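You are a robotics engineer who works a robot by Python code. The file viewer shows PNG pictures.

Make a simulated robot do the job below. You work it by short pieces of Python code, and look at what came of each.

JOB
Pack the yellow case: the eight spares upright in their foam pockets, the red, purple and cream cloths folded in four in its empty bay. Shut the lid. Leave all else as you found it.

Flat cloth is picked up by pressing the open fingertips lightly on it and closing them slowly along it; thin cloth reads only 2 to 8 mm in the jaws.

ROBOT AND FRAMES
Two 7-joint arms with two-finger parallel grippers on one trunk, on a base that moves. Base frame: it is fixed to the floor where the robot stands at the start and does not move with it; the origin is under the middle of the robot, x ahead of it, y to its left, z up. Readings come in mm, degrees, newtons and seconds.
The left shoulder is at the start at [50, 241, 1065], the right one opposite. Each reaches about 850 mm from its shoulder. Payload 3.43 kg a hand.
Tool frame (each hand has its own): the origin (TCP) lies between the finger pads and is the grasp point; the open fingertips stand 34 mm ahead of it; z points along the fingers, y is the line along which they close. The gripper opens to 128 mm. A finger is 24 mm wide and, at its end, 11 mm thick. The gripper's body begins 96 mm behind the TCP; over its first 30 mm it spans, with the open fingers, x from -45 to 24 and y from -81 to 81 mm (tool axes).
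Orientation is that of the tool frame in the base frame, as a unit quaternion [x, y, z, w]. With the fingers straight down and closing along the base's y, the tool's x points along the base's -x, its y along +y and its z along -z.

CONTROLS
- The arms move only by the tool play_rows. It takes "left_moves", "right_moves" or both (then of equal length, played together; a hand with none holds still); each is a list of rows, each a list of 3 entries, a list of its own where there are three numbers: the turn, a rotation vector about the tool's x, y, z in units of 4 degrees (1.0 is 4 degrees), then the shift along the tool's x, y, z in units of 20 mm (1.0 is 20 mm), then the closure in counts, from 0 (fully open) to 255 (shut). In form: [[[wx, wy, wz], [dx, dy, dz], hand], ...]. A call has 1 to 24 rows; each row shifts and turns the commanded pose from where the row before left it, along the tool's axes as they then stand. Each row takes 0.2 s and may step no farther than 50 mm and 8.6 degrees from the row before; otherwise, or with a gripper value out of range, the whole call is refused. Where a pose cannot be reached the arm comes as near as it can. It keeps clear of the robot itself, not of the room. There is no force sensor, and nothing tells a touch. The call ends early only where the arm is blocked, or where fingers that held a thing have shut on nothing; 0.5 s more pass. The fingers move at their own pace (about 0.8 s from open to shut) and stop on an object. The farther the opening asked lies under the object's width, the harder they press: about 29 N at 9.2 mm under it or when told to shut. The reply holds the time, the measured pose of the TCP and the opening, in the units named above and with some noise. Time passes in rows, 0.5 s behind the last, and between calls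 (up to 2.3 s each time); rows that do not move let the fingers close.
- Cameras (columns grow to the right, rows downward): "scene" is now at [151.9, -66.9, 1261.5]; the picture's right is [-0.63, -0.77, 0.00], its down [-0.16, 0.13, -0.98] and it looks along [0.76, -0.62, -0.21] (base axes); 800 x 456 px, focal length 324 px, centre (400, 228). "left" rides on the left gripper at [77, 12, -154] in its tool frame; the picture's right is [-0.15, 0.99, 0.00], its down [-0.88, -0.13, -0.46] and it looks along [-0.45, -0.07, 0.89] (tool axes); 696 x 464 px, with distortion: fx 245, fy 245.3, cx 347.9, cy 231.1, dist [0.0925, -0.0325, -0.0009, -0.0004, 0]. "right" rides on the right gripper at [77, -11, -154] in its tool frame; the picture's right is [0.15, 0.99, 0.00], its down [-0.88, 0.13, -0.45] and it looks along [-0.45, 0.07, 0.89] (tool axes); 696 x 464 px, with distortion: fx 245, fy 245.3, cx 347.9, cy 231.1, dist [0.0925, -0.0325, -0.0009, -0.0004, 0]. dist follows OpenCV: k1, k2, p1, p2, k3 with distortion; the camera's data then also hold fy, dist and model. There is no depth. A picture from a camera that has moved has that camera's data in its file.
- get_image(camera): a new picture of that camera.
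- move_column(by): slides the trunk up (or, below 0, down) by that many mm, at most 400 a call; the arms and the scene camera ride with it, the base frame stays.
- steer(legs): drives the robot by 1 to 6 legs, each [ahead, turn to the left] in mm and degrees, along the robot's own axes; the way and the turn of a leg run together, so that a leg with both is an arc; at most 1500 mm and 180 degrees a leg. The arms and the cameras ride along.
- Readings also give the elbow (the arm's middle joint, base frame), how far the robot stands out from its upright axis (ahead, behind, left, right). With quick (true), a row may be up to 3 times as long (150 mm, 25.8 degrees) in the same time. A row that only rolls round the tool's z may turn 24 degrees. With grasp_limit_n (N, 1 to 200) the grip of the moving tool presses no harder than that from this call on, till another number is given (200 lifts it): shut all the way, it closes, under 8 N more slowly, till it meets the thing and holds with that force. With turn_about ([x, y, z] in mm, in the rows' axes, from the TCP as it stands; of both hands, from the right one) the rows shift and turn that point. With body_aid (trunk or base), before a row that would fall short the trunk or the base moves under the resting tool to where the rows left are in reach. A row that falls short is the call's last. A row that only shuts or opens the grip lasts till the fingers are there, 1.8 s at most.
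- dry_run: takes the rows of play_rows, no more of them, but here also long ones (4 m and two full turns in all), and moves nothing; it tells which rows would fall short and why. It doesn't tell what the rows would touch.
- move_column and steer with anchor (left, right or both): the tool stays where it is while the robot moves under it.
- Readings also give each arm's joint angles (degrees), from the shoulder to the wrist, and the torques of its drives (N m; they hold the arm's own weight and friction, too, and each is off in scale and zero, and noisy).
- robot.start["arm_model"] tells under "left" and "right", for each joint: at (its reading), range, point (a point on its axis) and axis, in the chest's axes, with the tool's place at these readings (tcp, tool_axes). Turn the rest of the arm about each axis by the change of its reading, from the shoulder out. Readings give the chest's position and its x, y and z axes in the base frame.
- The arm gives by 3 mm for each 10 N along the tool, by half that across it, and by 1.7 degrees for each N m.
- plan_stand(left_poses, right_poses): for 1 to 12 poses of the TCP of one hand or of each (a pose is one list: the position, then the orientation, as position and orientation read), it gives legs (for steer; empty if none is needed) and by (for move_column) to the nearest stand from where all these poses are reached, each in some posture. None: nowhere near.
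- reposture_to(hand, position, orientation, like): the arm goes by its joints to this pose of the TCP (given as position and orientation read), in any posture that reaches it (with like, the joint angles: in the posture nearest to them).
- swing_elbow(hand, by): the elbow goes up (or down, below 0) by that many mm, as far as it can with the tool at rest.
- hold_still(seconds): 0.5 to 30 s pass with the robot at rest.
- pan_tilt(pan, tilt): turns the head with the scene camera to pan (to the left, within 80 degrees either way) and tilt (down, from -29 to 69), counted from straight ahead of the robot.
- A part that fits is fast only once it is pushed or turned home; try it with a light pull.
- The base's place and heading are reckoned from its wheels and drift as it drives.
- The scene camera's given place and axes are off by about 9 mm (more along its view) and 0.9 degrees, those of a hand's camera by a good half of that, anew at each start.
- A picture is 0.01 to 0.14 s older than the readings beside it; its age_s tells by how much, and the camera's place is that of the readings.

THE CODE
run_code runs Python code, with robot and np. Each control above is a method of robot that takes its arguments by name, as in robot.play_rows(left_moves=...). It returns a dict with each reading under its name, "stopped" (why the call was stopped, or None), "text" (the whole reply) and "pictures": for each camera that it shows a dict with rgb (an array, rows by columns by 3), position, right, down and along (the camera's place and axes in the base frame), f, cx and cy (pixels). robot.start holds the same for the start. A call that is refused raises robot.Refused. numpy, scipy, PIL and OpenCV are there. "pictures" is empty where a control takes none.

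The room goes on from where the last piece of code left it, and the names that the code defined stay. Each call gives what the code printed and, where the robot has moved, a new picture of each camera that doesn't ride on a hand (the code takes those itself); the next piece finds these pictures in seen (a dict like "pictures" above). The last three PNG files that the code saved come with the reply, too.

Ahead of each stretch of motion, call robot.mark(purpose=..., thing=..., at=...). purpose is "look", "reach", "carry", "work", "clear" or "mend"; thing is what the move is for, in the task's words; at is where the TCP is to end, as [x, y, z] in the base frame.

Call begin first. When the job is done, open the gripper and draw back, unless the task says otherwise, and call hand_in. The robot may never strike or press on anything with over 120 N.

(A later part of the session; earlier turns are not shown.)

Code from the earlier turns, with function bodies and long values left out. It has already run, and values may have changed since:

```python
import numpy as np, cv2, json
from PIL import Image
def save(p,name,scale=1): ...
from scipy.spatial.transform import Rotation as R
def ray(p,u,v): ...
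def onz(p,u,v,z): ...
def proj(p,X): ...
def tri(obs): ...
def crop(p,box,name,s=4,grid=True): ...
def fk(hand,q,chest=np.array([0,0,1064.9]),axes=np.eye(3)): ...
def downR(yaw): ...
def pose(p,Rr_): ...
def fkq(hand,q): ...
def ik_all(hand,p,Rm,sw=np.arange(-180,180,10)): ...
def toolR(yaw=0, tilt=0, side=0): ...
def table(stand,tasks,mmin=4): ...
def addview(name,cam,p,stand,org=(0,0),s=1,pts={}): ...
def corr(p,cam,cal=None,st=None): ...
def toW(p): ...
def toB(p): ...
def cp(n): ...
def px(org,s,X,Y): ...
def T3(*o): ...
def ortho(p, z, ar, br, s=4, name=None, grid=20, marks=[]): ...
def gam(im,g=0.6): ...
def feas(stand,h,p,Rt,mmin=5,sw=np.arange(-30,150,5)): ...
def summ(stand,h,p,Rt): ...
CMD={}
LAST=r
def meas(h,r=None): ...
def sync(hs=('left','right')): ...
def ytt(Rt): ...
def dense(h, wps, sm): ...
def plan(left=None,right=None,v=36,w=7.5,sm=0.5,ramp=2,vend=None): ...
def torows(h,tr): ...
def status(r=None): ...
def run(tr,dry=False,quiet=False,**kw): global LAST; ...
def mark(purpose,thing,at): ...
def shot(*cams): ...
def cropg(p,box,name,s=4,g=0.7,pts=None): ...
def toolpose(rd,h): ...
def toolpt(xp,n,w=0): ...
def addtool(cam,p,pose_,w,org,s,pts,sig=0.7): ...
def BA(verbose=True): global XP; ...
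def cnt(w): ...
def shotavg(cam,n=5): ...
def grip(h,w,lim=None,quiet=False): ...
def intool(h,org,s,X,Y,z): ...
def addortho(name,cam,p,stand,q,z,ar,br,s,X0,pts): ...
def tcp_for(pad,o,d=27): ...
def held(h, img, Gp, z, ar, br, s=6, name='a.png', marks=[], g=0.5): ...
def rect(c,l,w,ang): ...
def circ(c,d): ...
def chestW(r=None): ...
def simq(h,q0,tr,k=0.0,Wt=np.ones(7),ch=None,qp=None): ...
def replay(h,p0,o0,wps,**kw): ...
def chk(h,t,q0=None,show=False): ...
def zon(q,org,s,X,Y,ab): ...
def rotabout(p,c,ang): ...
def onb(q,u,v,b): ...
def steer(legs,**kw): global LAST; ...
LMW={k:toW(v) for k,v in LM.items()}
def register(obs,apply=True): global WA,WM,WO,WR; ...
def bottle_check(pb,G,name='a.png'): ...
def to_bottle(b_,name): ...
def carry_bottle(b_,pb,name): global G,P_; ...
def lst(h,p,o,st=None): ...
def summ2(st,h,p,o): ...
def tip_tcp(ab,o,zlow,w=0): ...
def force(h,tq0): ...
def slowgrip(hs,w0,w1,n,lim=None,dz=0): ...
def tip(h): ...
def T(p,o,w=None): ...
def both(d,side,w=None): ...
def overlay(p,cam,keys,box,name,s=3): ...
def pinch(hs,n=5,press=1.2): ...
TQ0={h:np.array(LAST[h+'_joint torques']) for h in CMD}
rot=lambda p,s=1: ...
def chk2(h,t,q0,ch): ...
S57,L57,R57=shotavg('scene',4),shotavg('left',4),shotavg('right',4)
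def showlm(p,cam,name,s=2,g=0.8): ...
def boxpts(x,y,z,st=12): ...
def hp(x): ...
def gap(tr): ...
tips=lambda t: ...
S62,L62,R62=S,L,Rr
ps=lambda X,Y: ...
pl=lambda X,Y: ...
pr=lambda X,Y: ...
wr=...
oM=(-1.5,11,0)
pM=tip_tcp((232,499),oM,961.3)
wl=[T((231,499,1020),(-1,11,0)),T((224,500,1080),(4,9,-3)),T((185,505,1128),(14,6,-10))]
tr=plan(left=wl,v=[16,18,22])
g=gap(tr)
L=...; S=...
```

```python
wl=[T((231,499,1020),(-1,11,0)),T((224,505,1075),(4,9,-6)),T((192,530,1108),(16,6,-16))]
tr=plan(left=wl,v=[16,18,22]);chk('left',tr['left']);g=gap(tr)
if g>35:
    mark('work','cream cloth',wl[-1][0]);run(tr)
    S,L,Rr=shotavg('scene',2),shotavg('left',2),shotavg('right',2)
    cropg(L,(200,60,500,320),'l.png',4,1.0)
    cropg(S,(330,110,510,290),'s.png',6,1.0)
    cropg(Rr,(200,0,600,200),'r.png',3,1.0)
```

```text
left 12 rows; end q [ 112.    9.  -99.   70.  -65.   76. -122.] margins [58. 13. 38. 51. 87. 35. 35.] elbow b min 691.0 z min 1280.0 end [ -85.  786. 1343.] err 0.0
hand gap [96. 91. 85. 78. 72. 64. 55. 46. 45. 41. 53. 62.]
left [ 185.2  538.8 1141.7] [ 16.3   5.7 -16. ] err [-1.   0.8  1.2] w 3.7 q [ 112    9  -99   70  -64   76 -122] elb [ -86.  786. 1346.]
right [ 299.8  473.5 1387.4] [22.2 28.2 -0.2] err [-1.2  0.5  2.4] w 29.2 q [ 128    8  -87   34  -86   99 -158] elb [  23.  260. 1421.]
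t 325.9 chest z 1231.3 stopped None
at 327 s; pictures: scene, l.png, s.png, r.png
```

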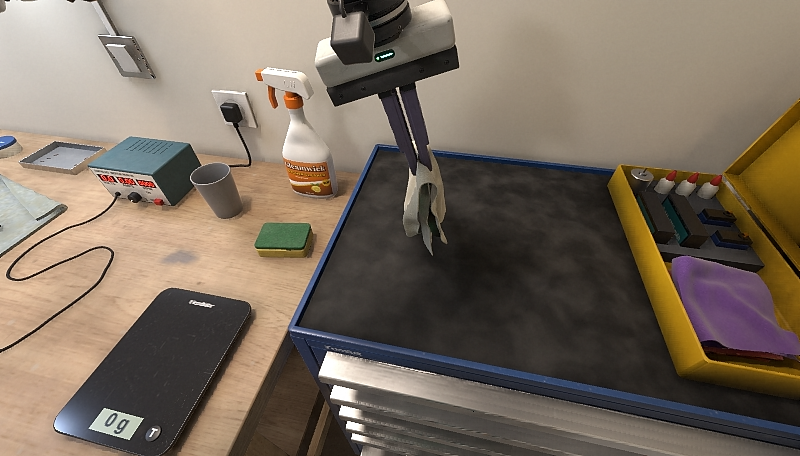

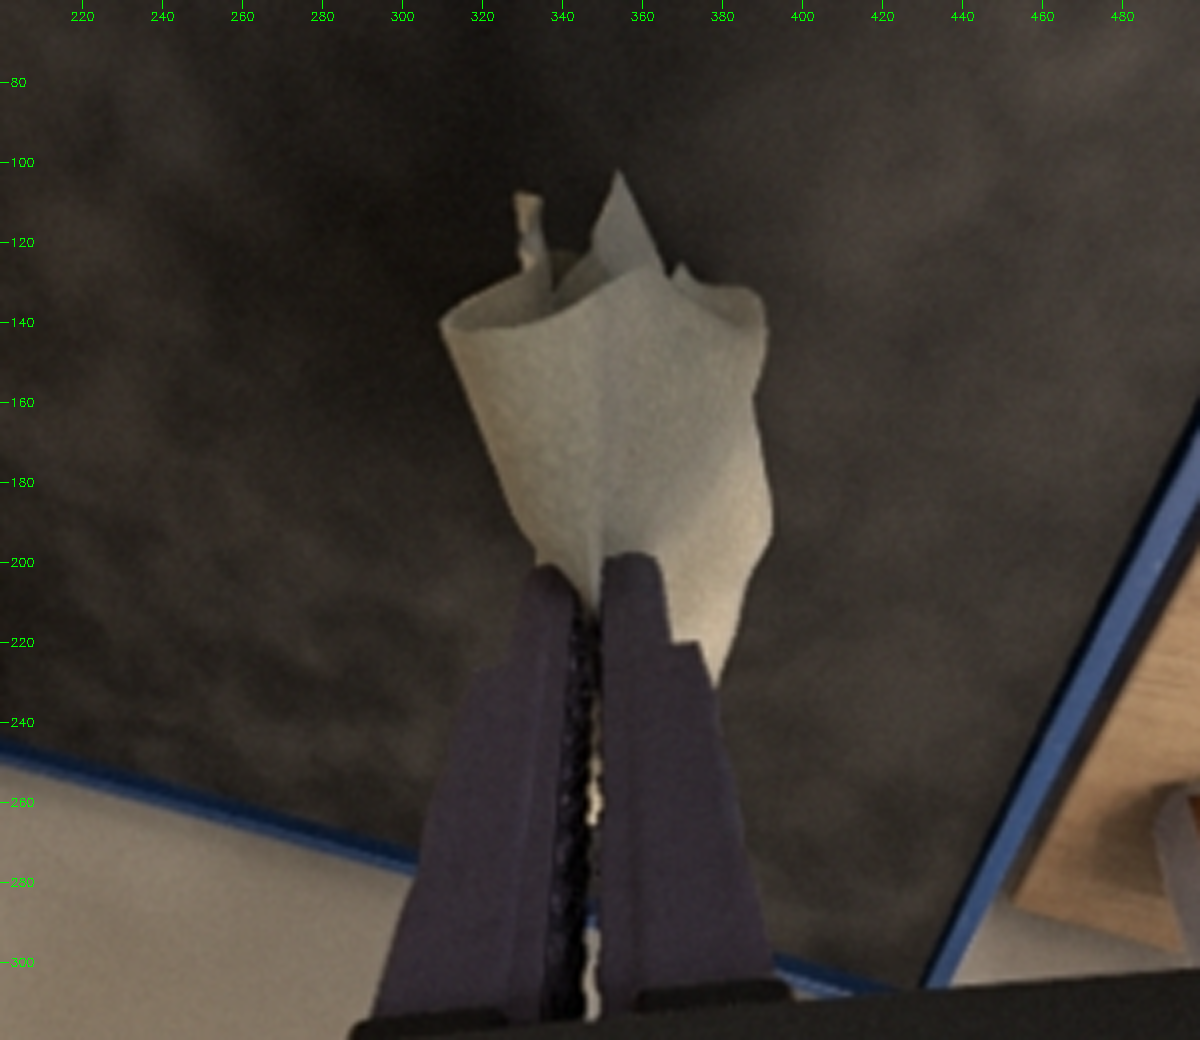

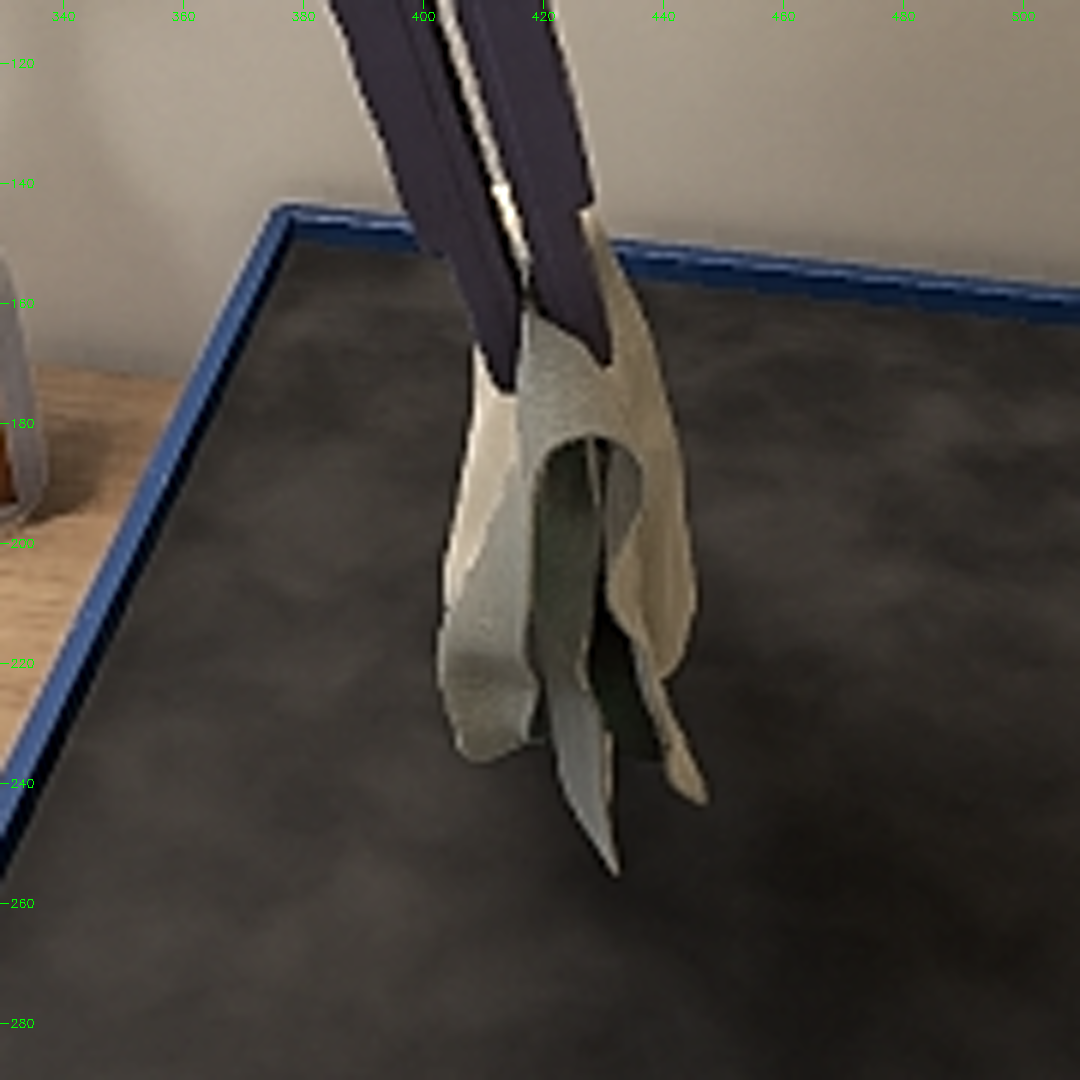

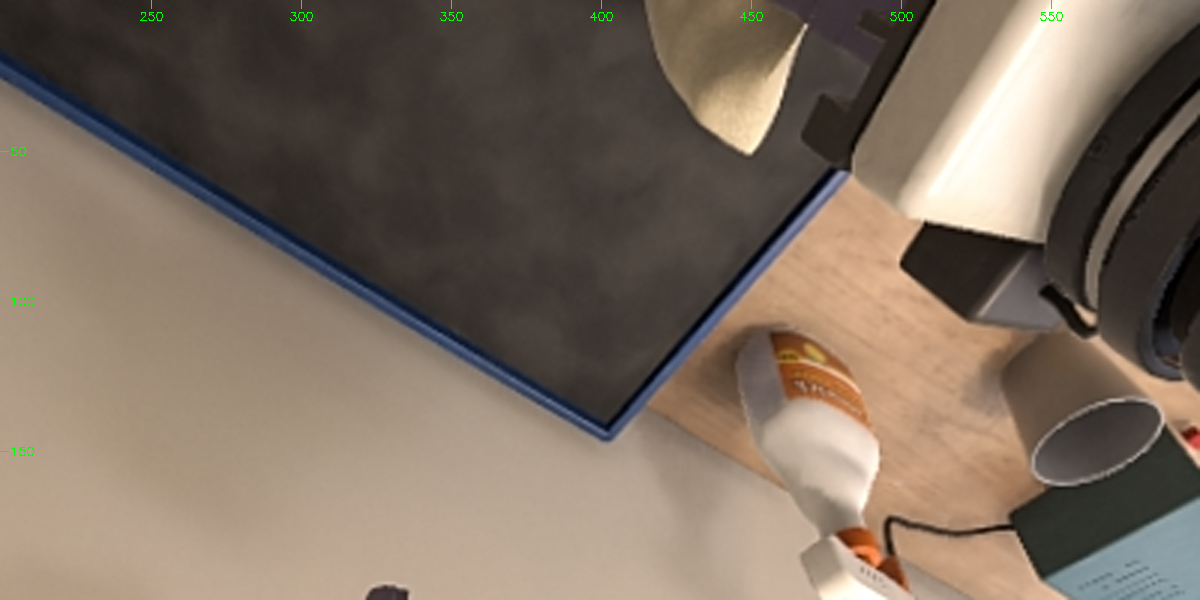

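```python
S,L=shotavg('scene',2),shotavg('left',2)
qs,ql=corr(S,'scene'),corr(L,'left')
ps=lambda X,Y:(qs,*px((330,110),6,X,Y));pl=lambda X,Y:(ql,*px((200,60),4,X,Y))
print('D',T3(ps(617,875),pl(618,170)),'AB',T3(ps(705,802),pl(530,193)),'C',T3(ps(533,740),pl(683,262)),'Cb',T3(ps(470,760),pl(760,295)))
c,A=chestW();Z=R.from_euler('z',-26.5,degrees=True)
mark('carry','cream cloth',Z.apply(CMD['left'][0]-c)+c)
steer([[0,-26.5]])
LM0={k:LMW[k] for k in ('cFL','cFR','cNL','cNR','cabFL','cabNL','cabNR','fo')}
def showlm(p,cam,name,s=2,g=0.8,box=None):
    q=corr(p,cam);im=cv2.resize(gam(np.asarray(p['rgb']),g),None,fx=s,fy=s,interpolation=cv2.INTER_CUBIC)
    for k,v in LM0.items():
        d=toB(v)-q['position']
        if d@q['along']<0.5*np.linalg.norm(d): continue
        uv=(proj(q,[toB(v)])[0]+0.5)*s
        if 0<uv[0]<im.shape[1] and 0<uv[1]<im.shape[0]:
            cv2.circle(im,tuple(uv.round().astype(int).tolist()),1,(0,255,0),-1);cv2.putText(im,k,(int(uv[0])+6,int(uv[1])-6),0,0.45,(0,255,0),1);print(cam,k,uv.round(1))
    if box: im=im[box[1]*s:box[3]*s,box[0]*s:box[2]*s]
    Image.fromarray(im).save(name)
S,L,Rr=shotavg('scene',3),shotavg('left',3),shotavg('right',3);S66,L66,R66=S,L,Rr
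showlm(S,'scene','s.png',4,box=(380,100,680,320));showlm(S57,'scene','s0.png',4,box=(380,100,680,320));cropg(L,(0,0,696,464),'l.png',2,0.9)
```

```text
D (array([ 130.8,  500. , 1003.7]), [0.2, 0.2]) AB (array([ 135.1,  483.6, 1028.1]), [1.9, 1.9]) C (array([ 142. ,  524. , 1033.7]), [0.9, 0.9]) Cb (array([ 151.5,  540.8, 1012.9]), [1.1, 1.1])
left [ 179.2  296.2 1141.1] [-10.1   5.7 -16.2] err [-0.1  1.3  0.6] w 3.7 q [ 112   10  -99   70  -64   76 -122] elb [  47.  639. 1345.]
right [ 253.1  186.8 1386.3] [-4.2 28.2 -0.3] err [-0.2  1.3  1.3] w 29.2 q [ 127    8  -87   35  -86   99 -158] elb [ -91.  120. 1420.]
t 328.7 chest z 1231.3 stopped None
chest [-334.3  430.5 1231.3] -10.36
scene cFL [1728.5  546.4]
scene cFR [2014.   506.5]
scene cNL [2082.3 1112.5]
scene cNR [2501.3 1016.9]
scene cabFL [785.9 704.5]
scene cabNL [ 530.4 1673.8]
scene cabNR [2600.8 1157.3]
scene fo [2189.2  752.6]
scene cFL [1733.9  546.6]
scene cFR [2019.7  507.2]
scene cNL [2087.  1113.6]
scene cNR [2507.2 1019.2]
scene cabFL [792.5 702.7]
scene cabNL [ 536.7 1668.8]
scene cabNR [2606.7 1160.1]
scene fo [2194.7  753.8]
at 331 s; pictures: scene, s.png, s0.png, l.png
```

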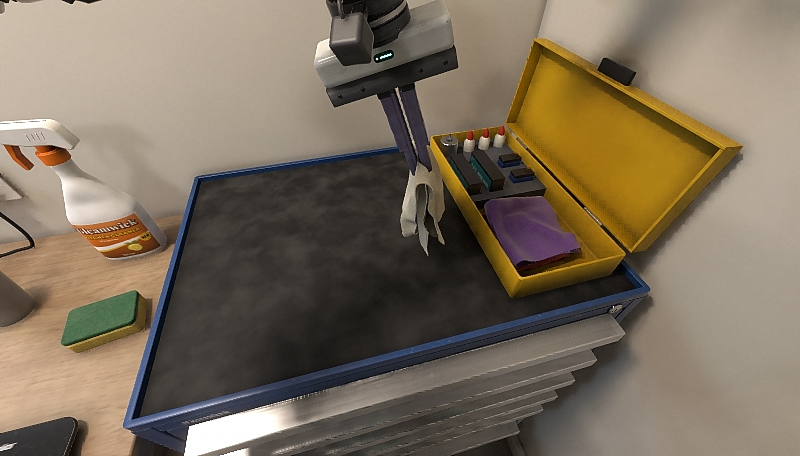

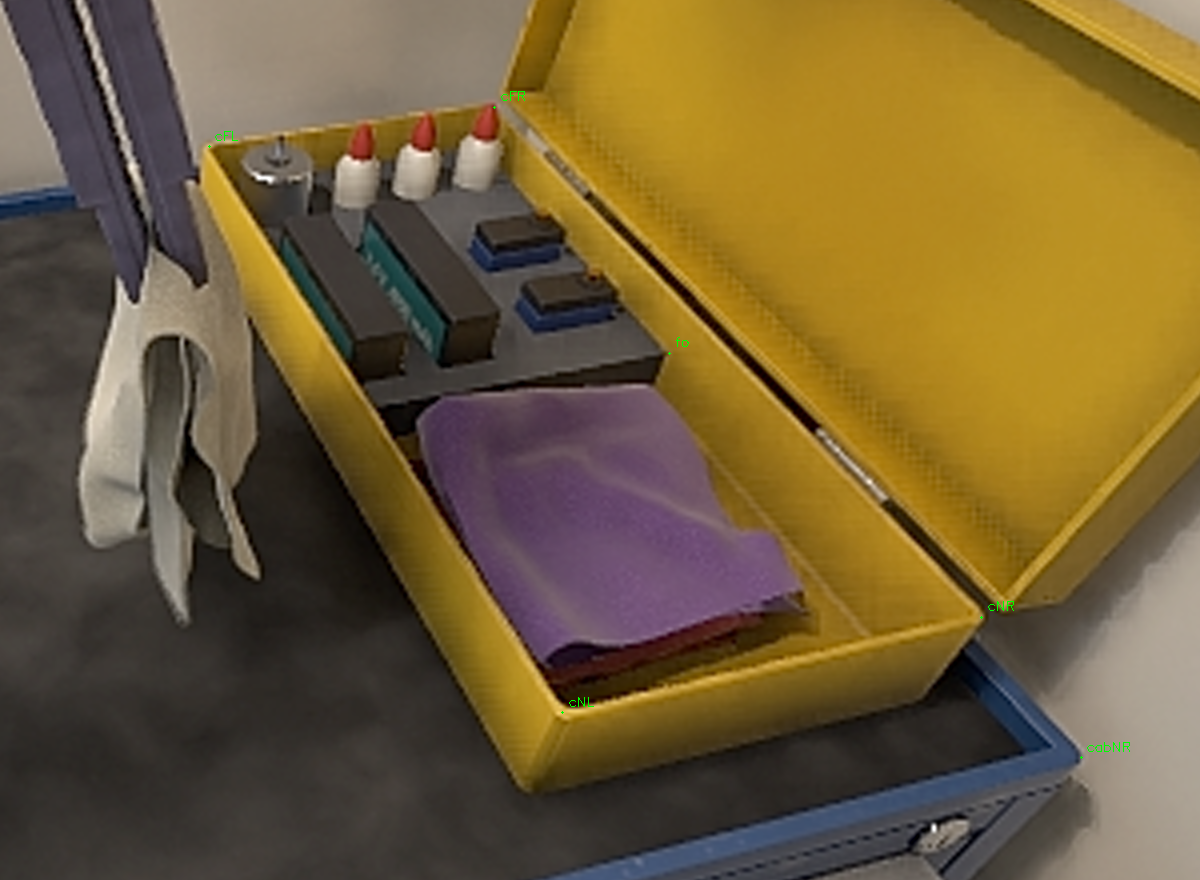

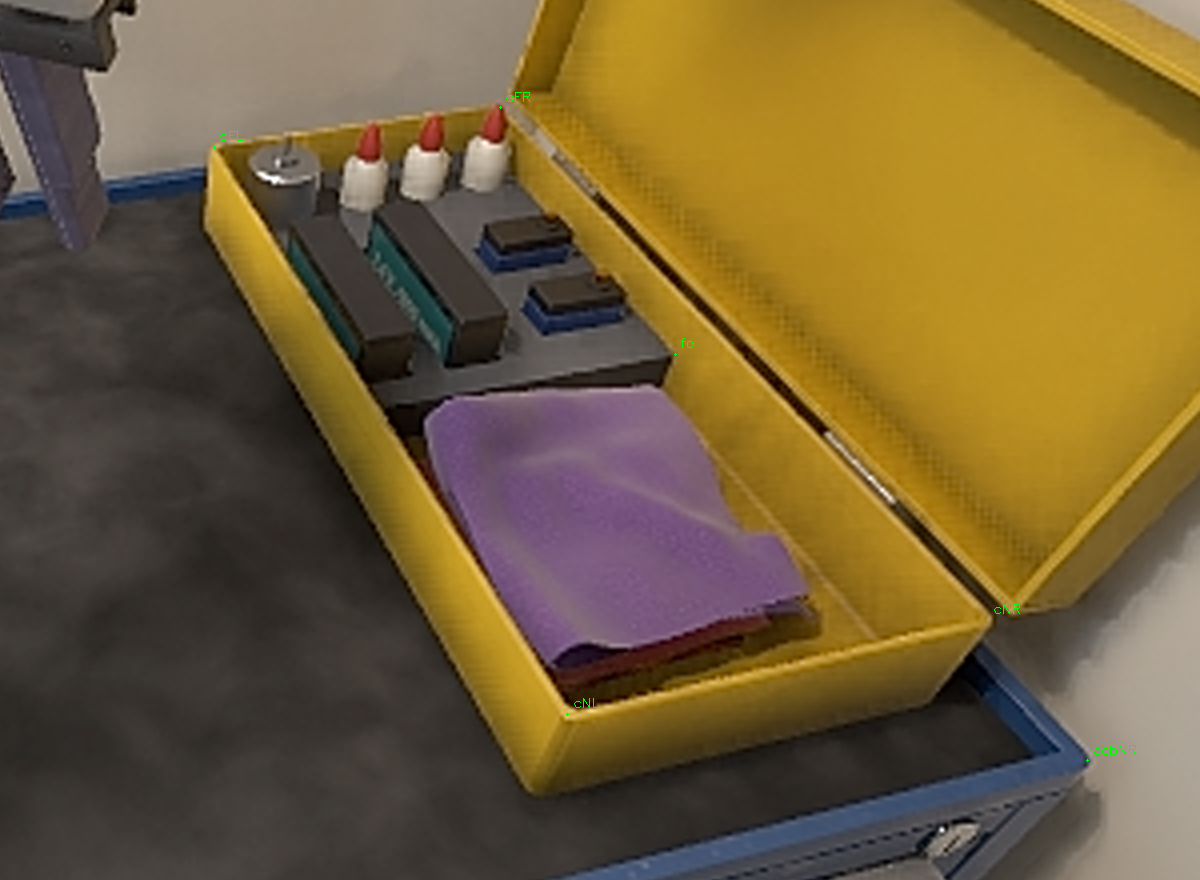

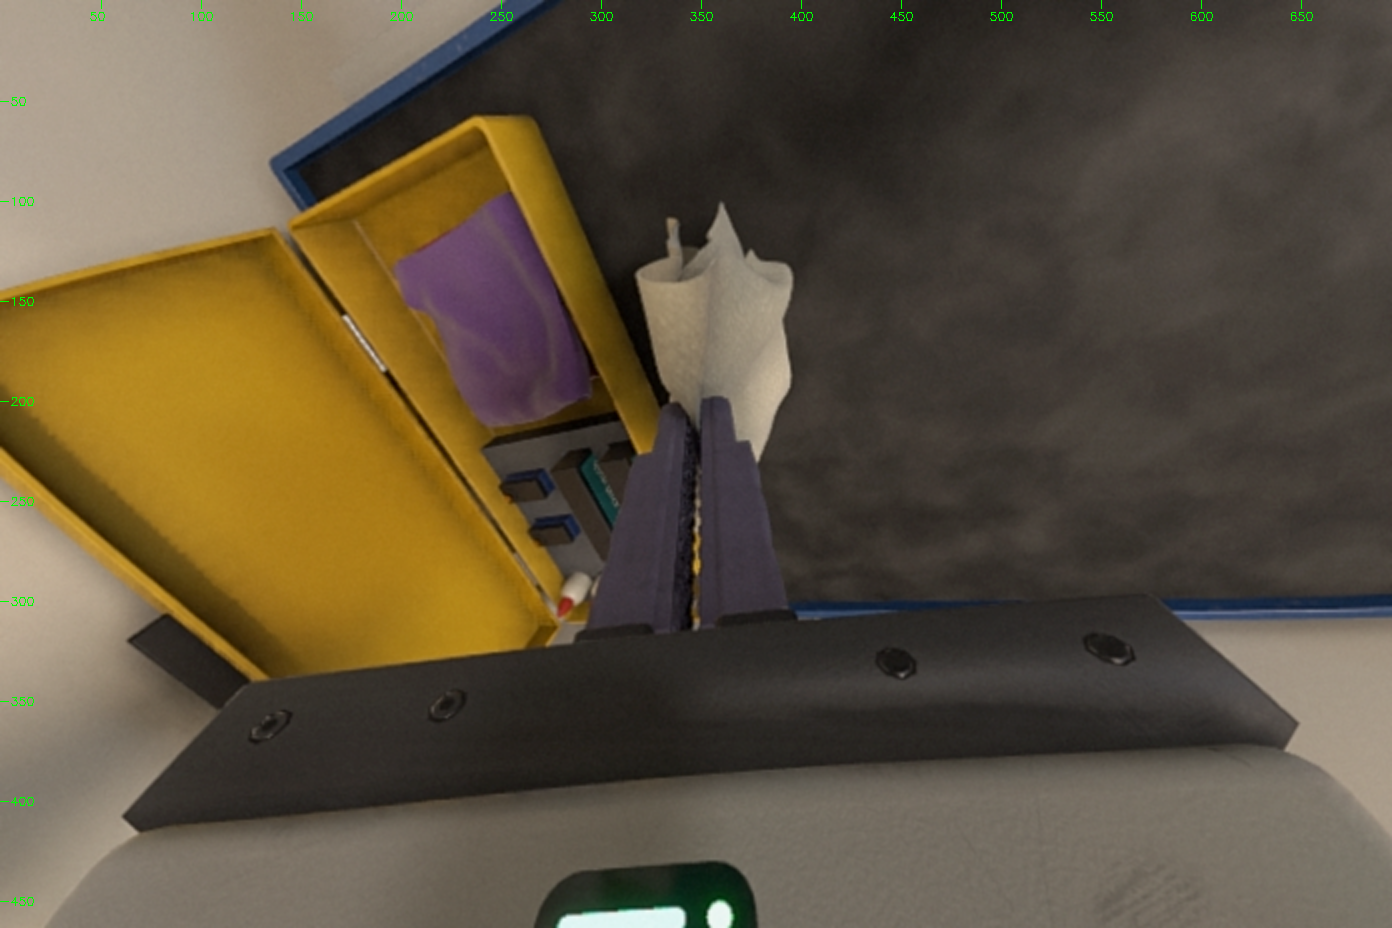

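```python
S,L,Rr=shotavg('scene',8),shotavg('left',8),shotavg('right',4);S66,L66,R66=S,L,Rr
cropg(S,(385,165,465,265),'s.png',11,0.7)
cropg(L,(305,90,415,200),'l.png',10,0.7)
cropg(Rr,(300,0,696,200),'r.png',3,0.9)
```

```text
at 331 s; pictures: s.png, l.png, r.png
```

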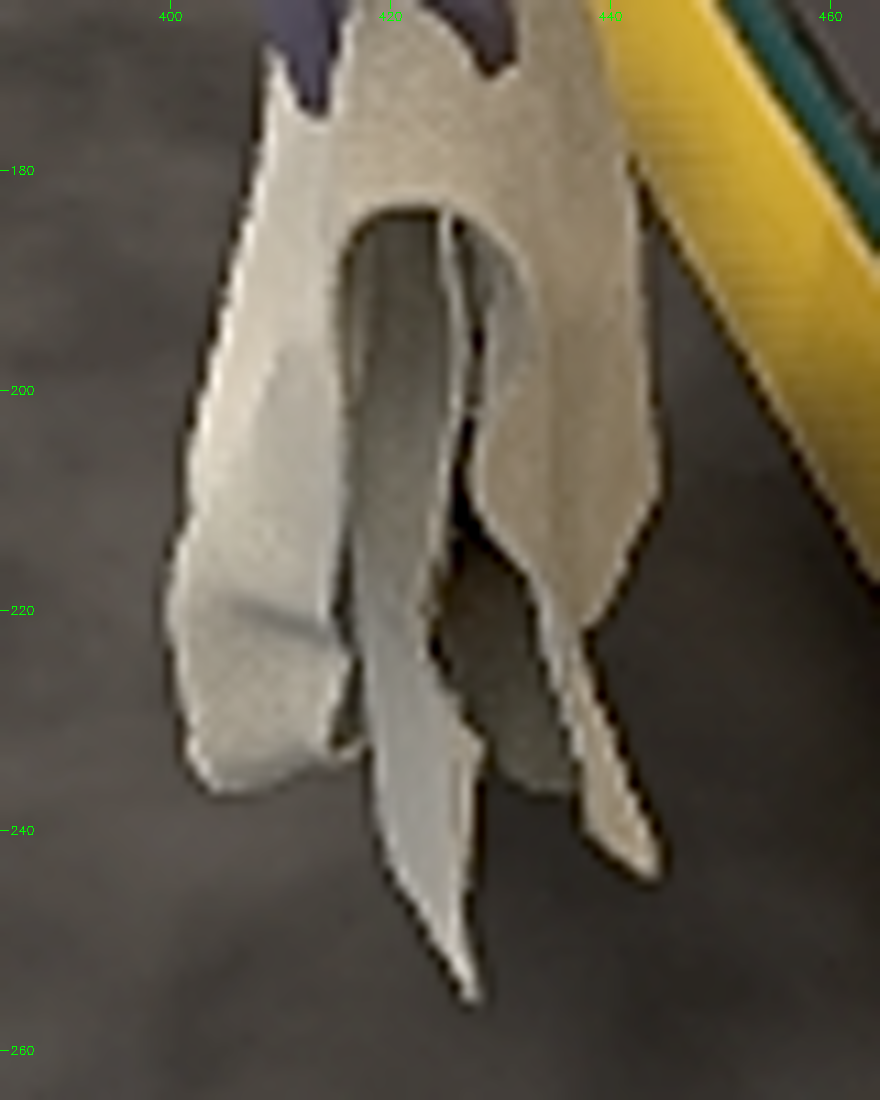

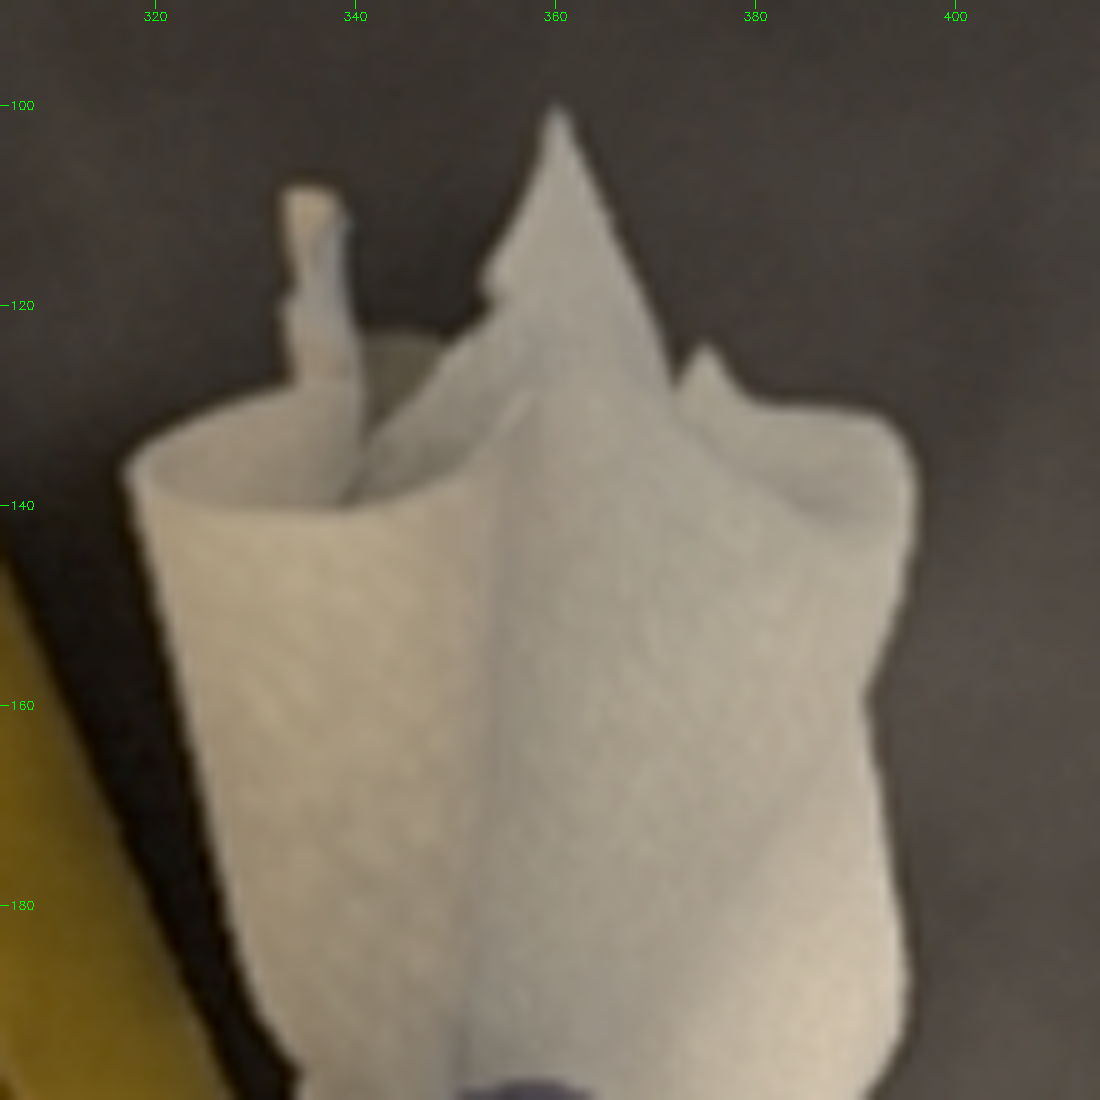

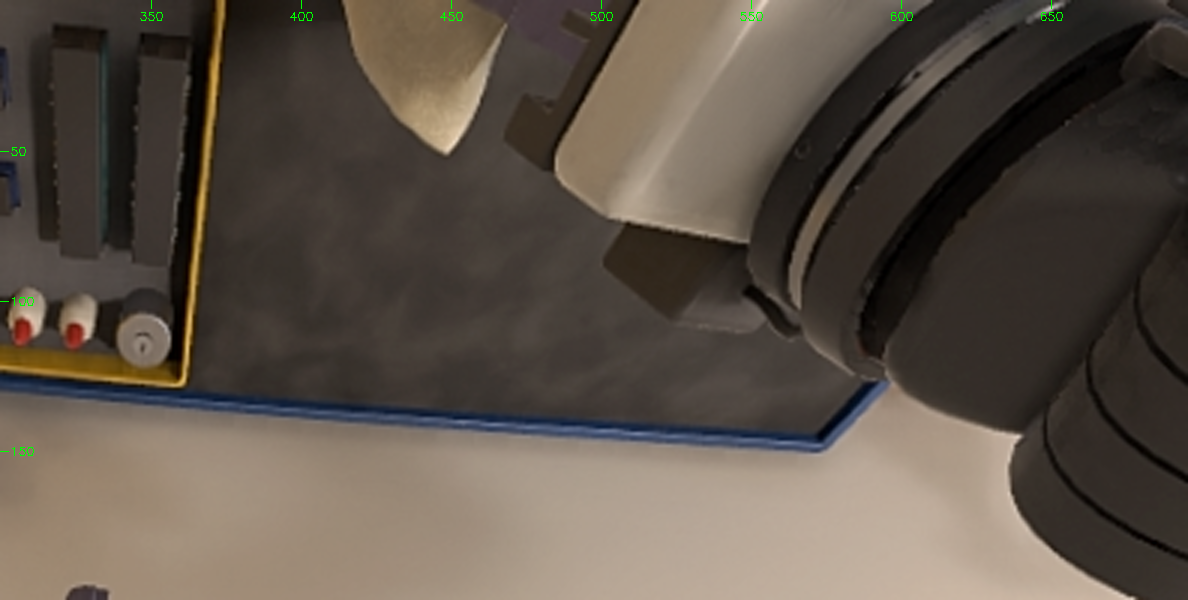

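```python
qs,ql=corr(S66,'scene'),corr(L66,'left')
ps=lambda X,Y:(qs,*px((385,165),11,X,Y));pl=lambda X,Y:(ql,*px((305,90),10,X,Y))
print('D',T3(ps(475,1003),pl(558,100)),'AB',T3(ps(657,880),pl(310,187)),'C',T3(ps(365,745),pl(707,345)),T3(ps(350,655),pl(707,345)),T3(ps(335,745),pl(707,345)),'Cb',T3(ps(205,785),pl(895,420)))
wl=[T((160,235,1130),(-6,4,-24)),T((138,150,1134),(-4,3,-36)),T((137,66,1114),(-4,2,-45))]
tr=plan(left=wl,v=[22,24,18],ramp=3);chk('left',tr['left']);g=gap(tr)
if g>30:
    mark('carry','cream cloth',wl[-1][0]);run(tr)
    S,L=shotavg('scene',3),shotavg('left',3);S67,L67=S,L
    cropg(S,(440,100,680,300),'s.png',5,0.8)
    cropg(L,(180,60,520,330),'l.png',3,0.8)
```

```text
D (array([ 112.9,  292.5, 1005.3]), [0.0, 0.0]) AB (array([ 111.2,  271.4, 1024.7]), [1.2, 1.2]) C (array([ 134. ,  305. , 1034.7]), [2.7, 2.7]) (array([ 131.1,  309. , 1054.6]), [3.4, 3.4]) (array([ 133.9,  307.2, 1036.1]), [0.9, 0.9]) Cb (array([ 148.6,  319.2, 1016.8]), [0.1, 0.1])
left 14 rows; end q [ 100.   -9.  -92.   54.  -63.   51. -117.] margins [ 58.  14.  48.  52. 100.  40.  51.] elbow b min 538.0 z min 1285.0 end [  40.  538. 1285.] err 0.0
hand gap [61. 59. 56. 52. 49. 47. 47. 48. 52. 59. 67. 66. 65. 65.]
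left [ 138.6   91.1 1140.5] [ -3.7   1.7 -45. ] err [0.7 1.1 2.5] w 3.7 q [ 100   -9  -91   54  -64   51 -116] elb [  40.  540. 1285.]
right [ 253.   187.2 1386.5] [-4.2 28.2 -0.3] err [-0.2  1.7  1.5] w 29.2 q [ 127    8  -87   35  -86   99 -158] elb [ -90.  118. 1421.]
t 333.9 chest z 1232.3 stopped None
at 335 s; pictures: scene, s.png, l.png
```

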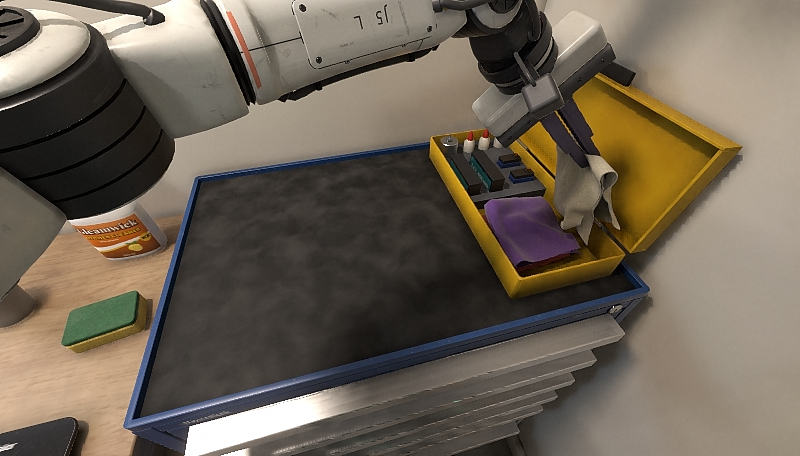

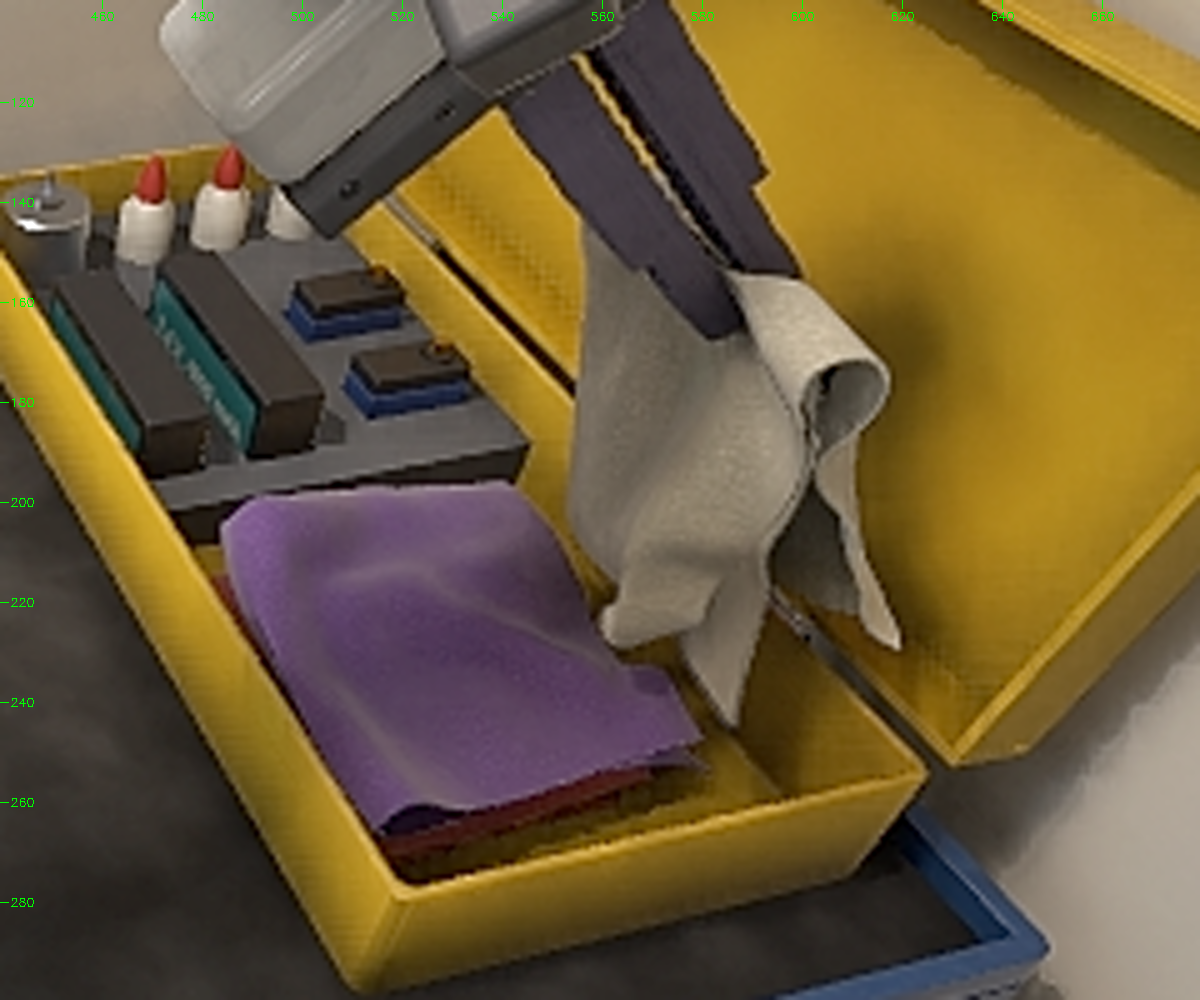

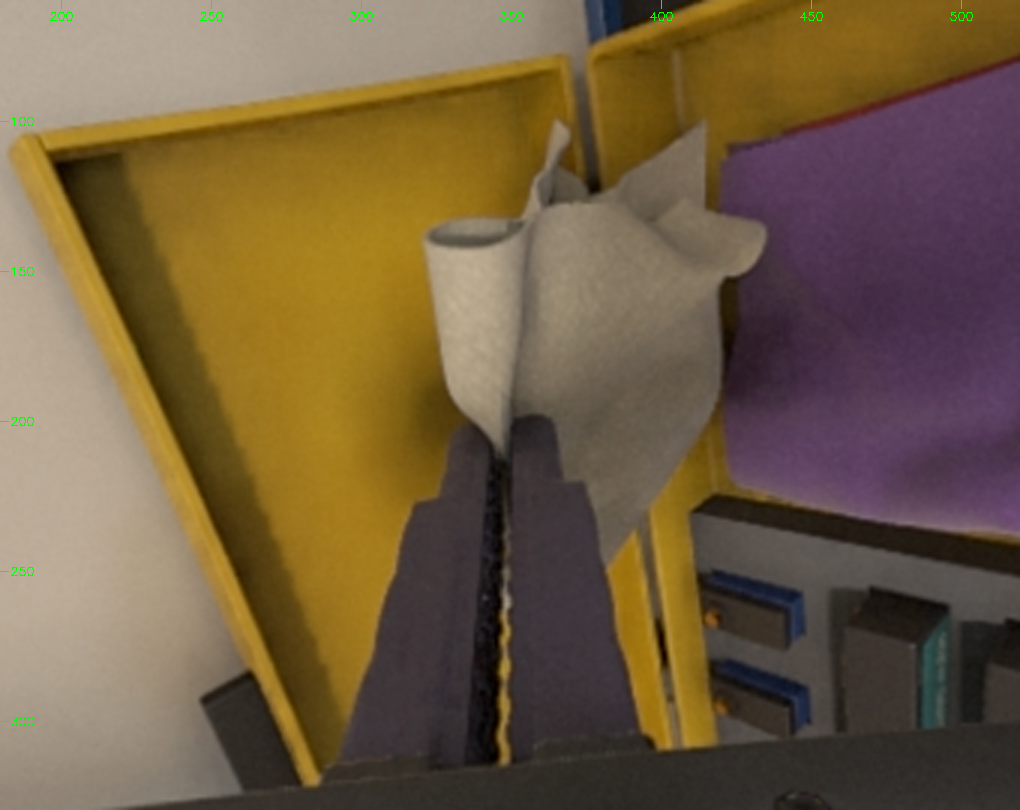

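```python
qs,ql=corr(S67,'scene'),corr(L67,'left')
ps=lambda X,Y:(qs,*px((440,100),5,X,Y));pl=lambda X,Y:(ql,*px((180,60),3,X,Y))
print('D',T3(ps(736,728),pl(705,120)),'AB',T3(ps(900,650),pl(560,120)),'C',T3(ps(705,615),pl(683,198)),'Cb',T3(ps(605,635),pl(765,232)))
print('purple NR',T3(ps(703,742),pl(728,158)),'FR',T3(ps(512,483),pl(730,482)))
q57=corr(S57,'scene');r62=corr(R62,'right')
```

```text
D (array([  70.2,   66.3, 1010.7]), [0.2, 0.2]) AB (array([  60.5,   39.2, 1045.7]), [0.6, 0.6]) C (array([  87.2,   79.2, 1043.8]), [0.0, 0.0]) Cb (array([ 101.9,   92.9, 1024.7]), [0.5, 0.5])
purple NR (array([ 83.1,  58.3, 987.3]), [0.8, 0.8]) FR (array([204.9,  50.1, 988.5]), [0.9, 0.9])
at 335 s; pictures: none, as the robot has not moved
```

```python
wp=[T((140,52,1100),(-4,3,-45)),T((140,60,1084),(-4,3,-45)),T((139,92,1069),(-3,3,-42)),T((138,125,1044),(-2,3,-32)),T((138,145,1016),(0,3,-22))]
tr=plan(left=wp,v=15,sm=0.4);chk('left',tr['left']);gap(tr)
mark('carry','cream cloth',wp[-1][0]);run(tr)
S,L=shotavg('scene',3),shotavg('left',3)
cropg(S,(440,130,660,300),'s.png',6,0.8)
cropg(L,(180,60,480,300),'l.png',4,0.8)
```

```text
left 12 rows; end q [ 103.  -10. -104.   58.  -68.   61. -105.] margins [67. 12. 43. 50. 96. 54. 54.] elbow b min 528.0 z min 1269.0 end [  35.  532. 1294.] err 0.0
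hand gap [65. 66. 70. 78. 84. 90. 91. 90. 88. 88. 90. 91.]
left [ 136.7  158.8 1050.5] [  0.4   2.7 -22.1] err [0.3 1.1 3. ] w 3.7 q [ 104  -10 -104   58  -67   61 -105] elb [  34.  533. 1297.]
right [ 253.   187.2 1386.6] [-4.2 28.2 -0.3] err [-0.2  1.7  1.6] w 29.2 q [ 127    8  -87   35  -86   99 -158] elb [ -91.  120. 1420.]
t 337.3 chest z 1231.4 stopped None
at 338 s; pictures: scene, s.png, l.png
```

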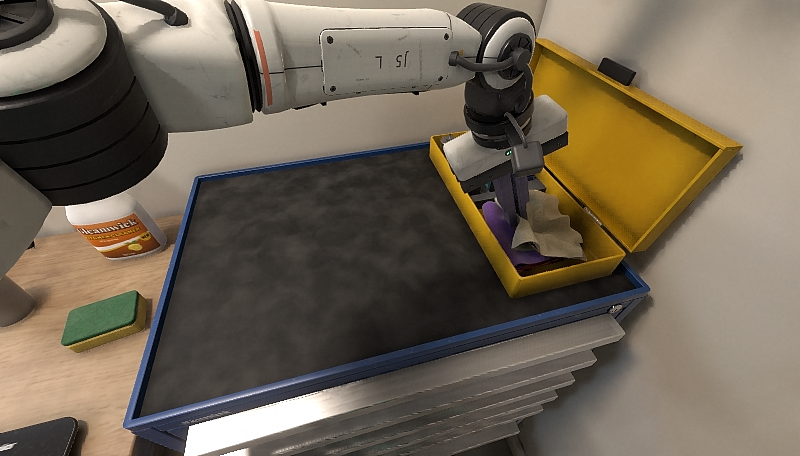

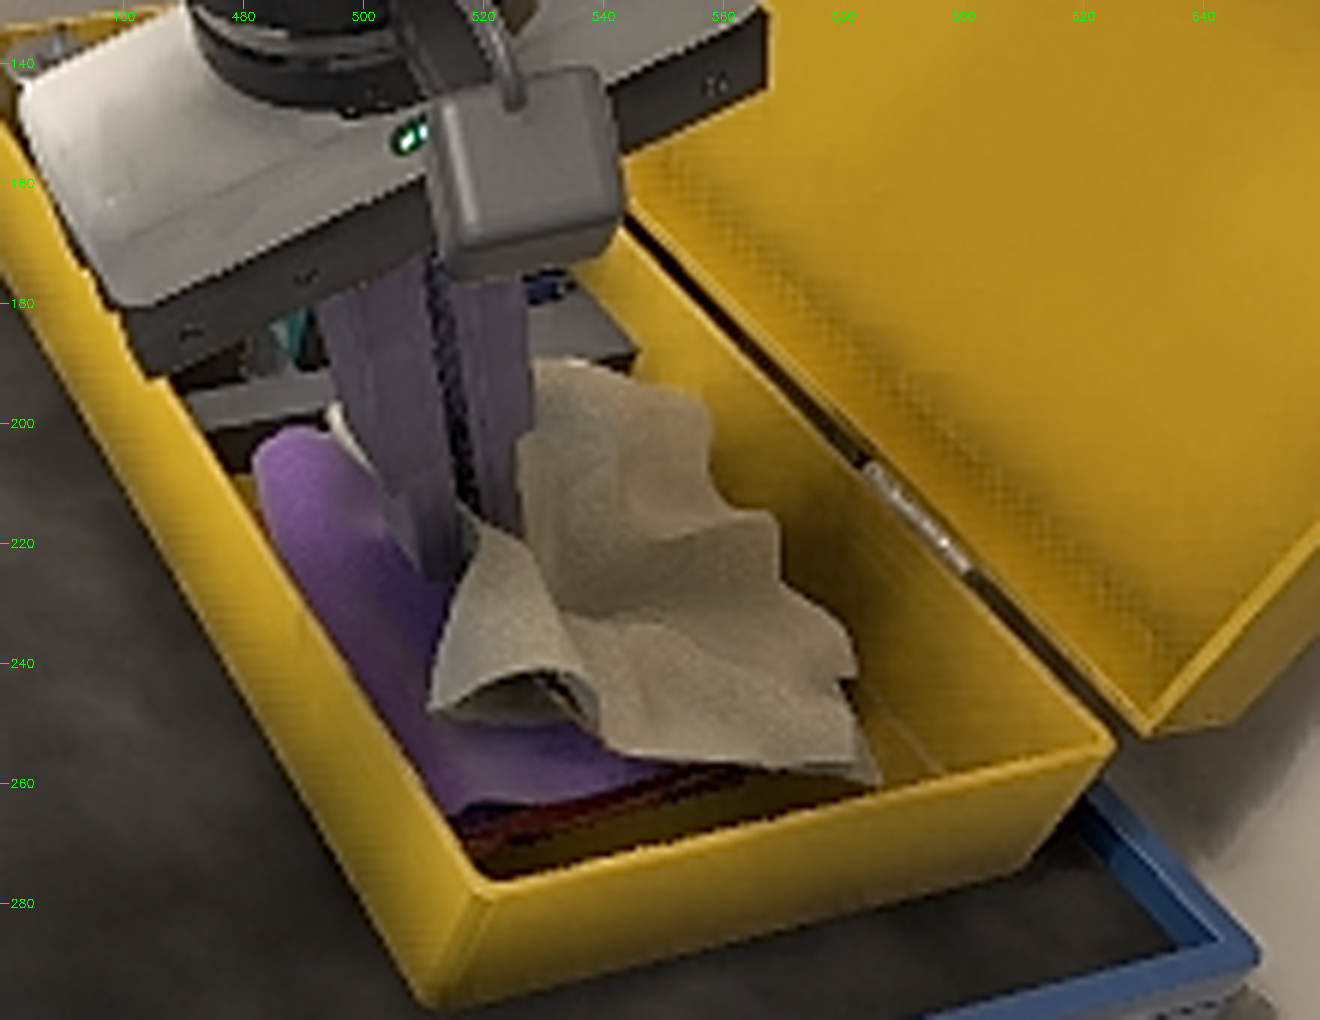

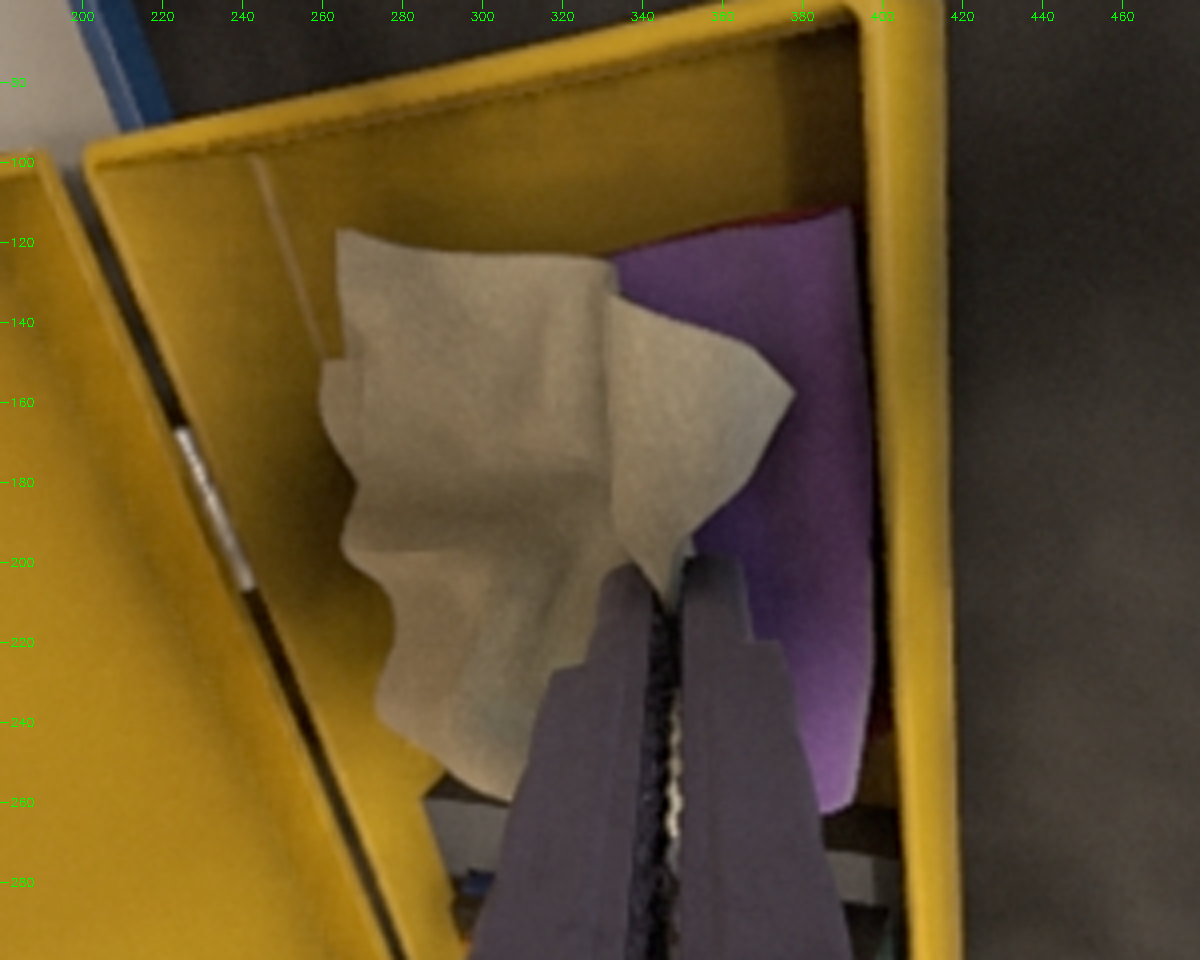

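```python
S,L,Rr=shotavg('scene',6),shotavg('left',6),shotavg('right',6);S68,L68,R68=S,L,Rr
cropg(S,(570,40,760,170),'s.png',7,0.6)
cropg(L66,(0,250,200,380),'l.png',6,0.6)
cropg(Rr,(110,0,300,190),'r.png',6,0.6)
```

```text
at 338 s; pictures: s.png, l.png, r.png
```

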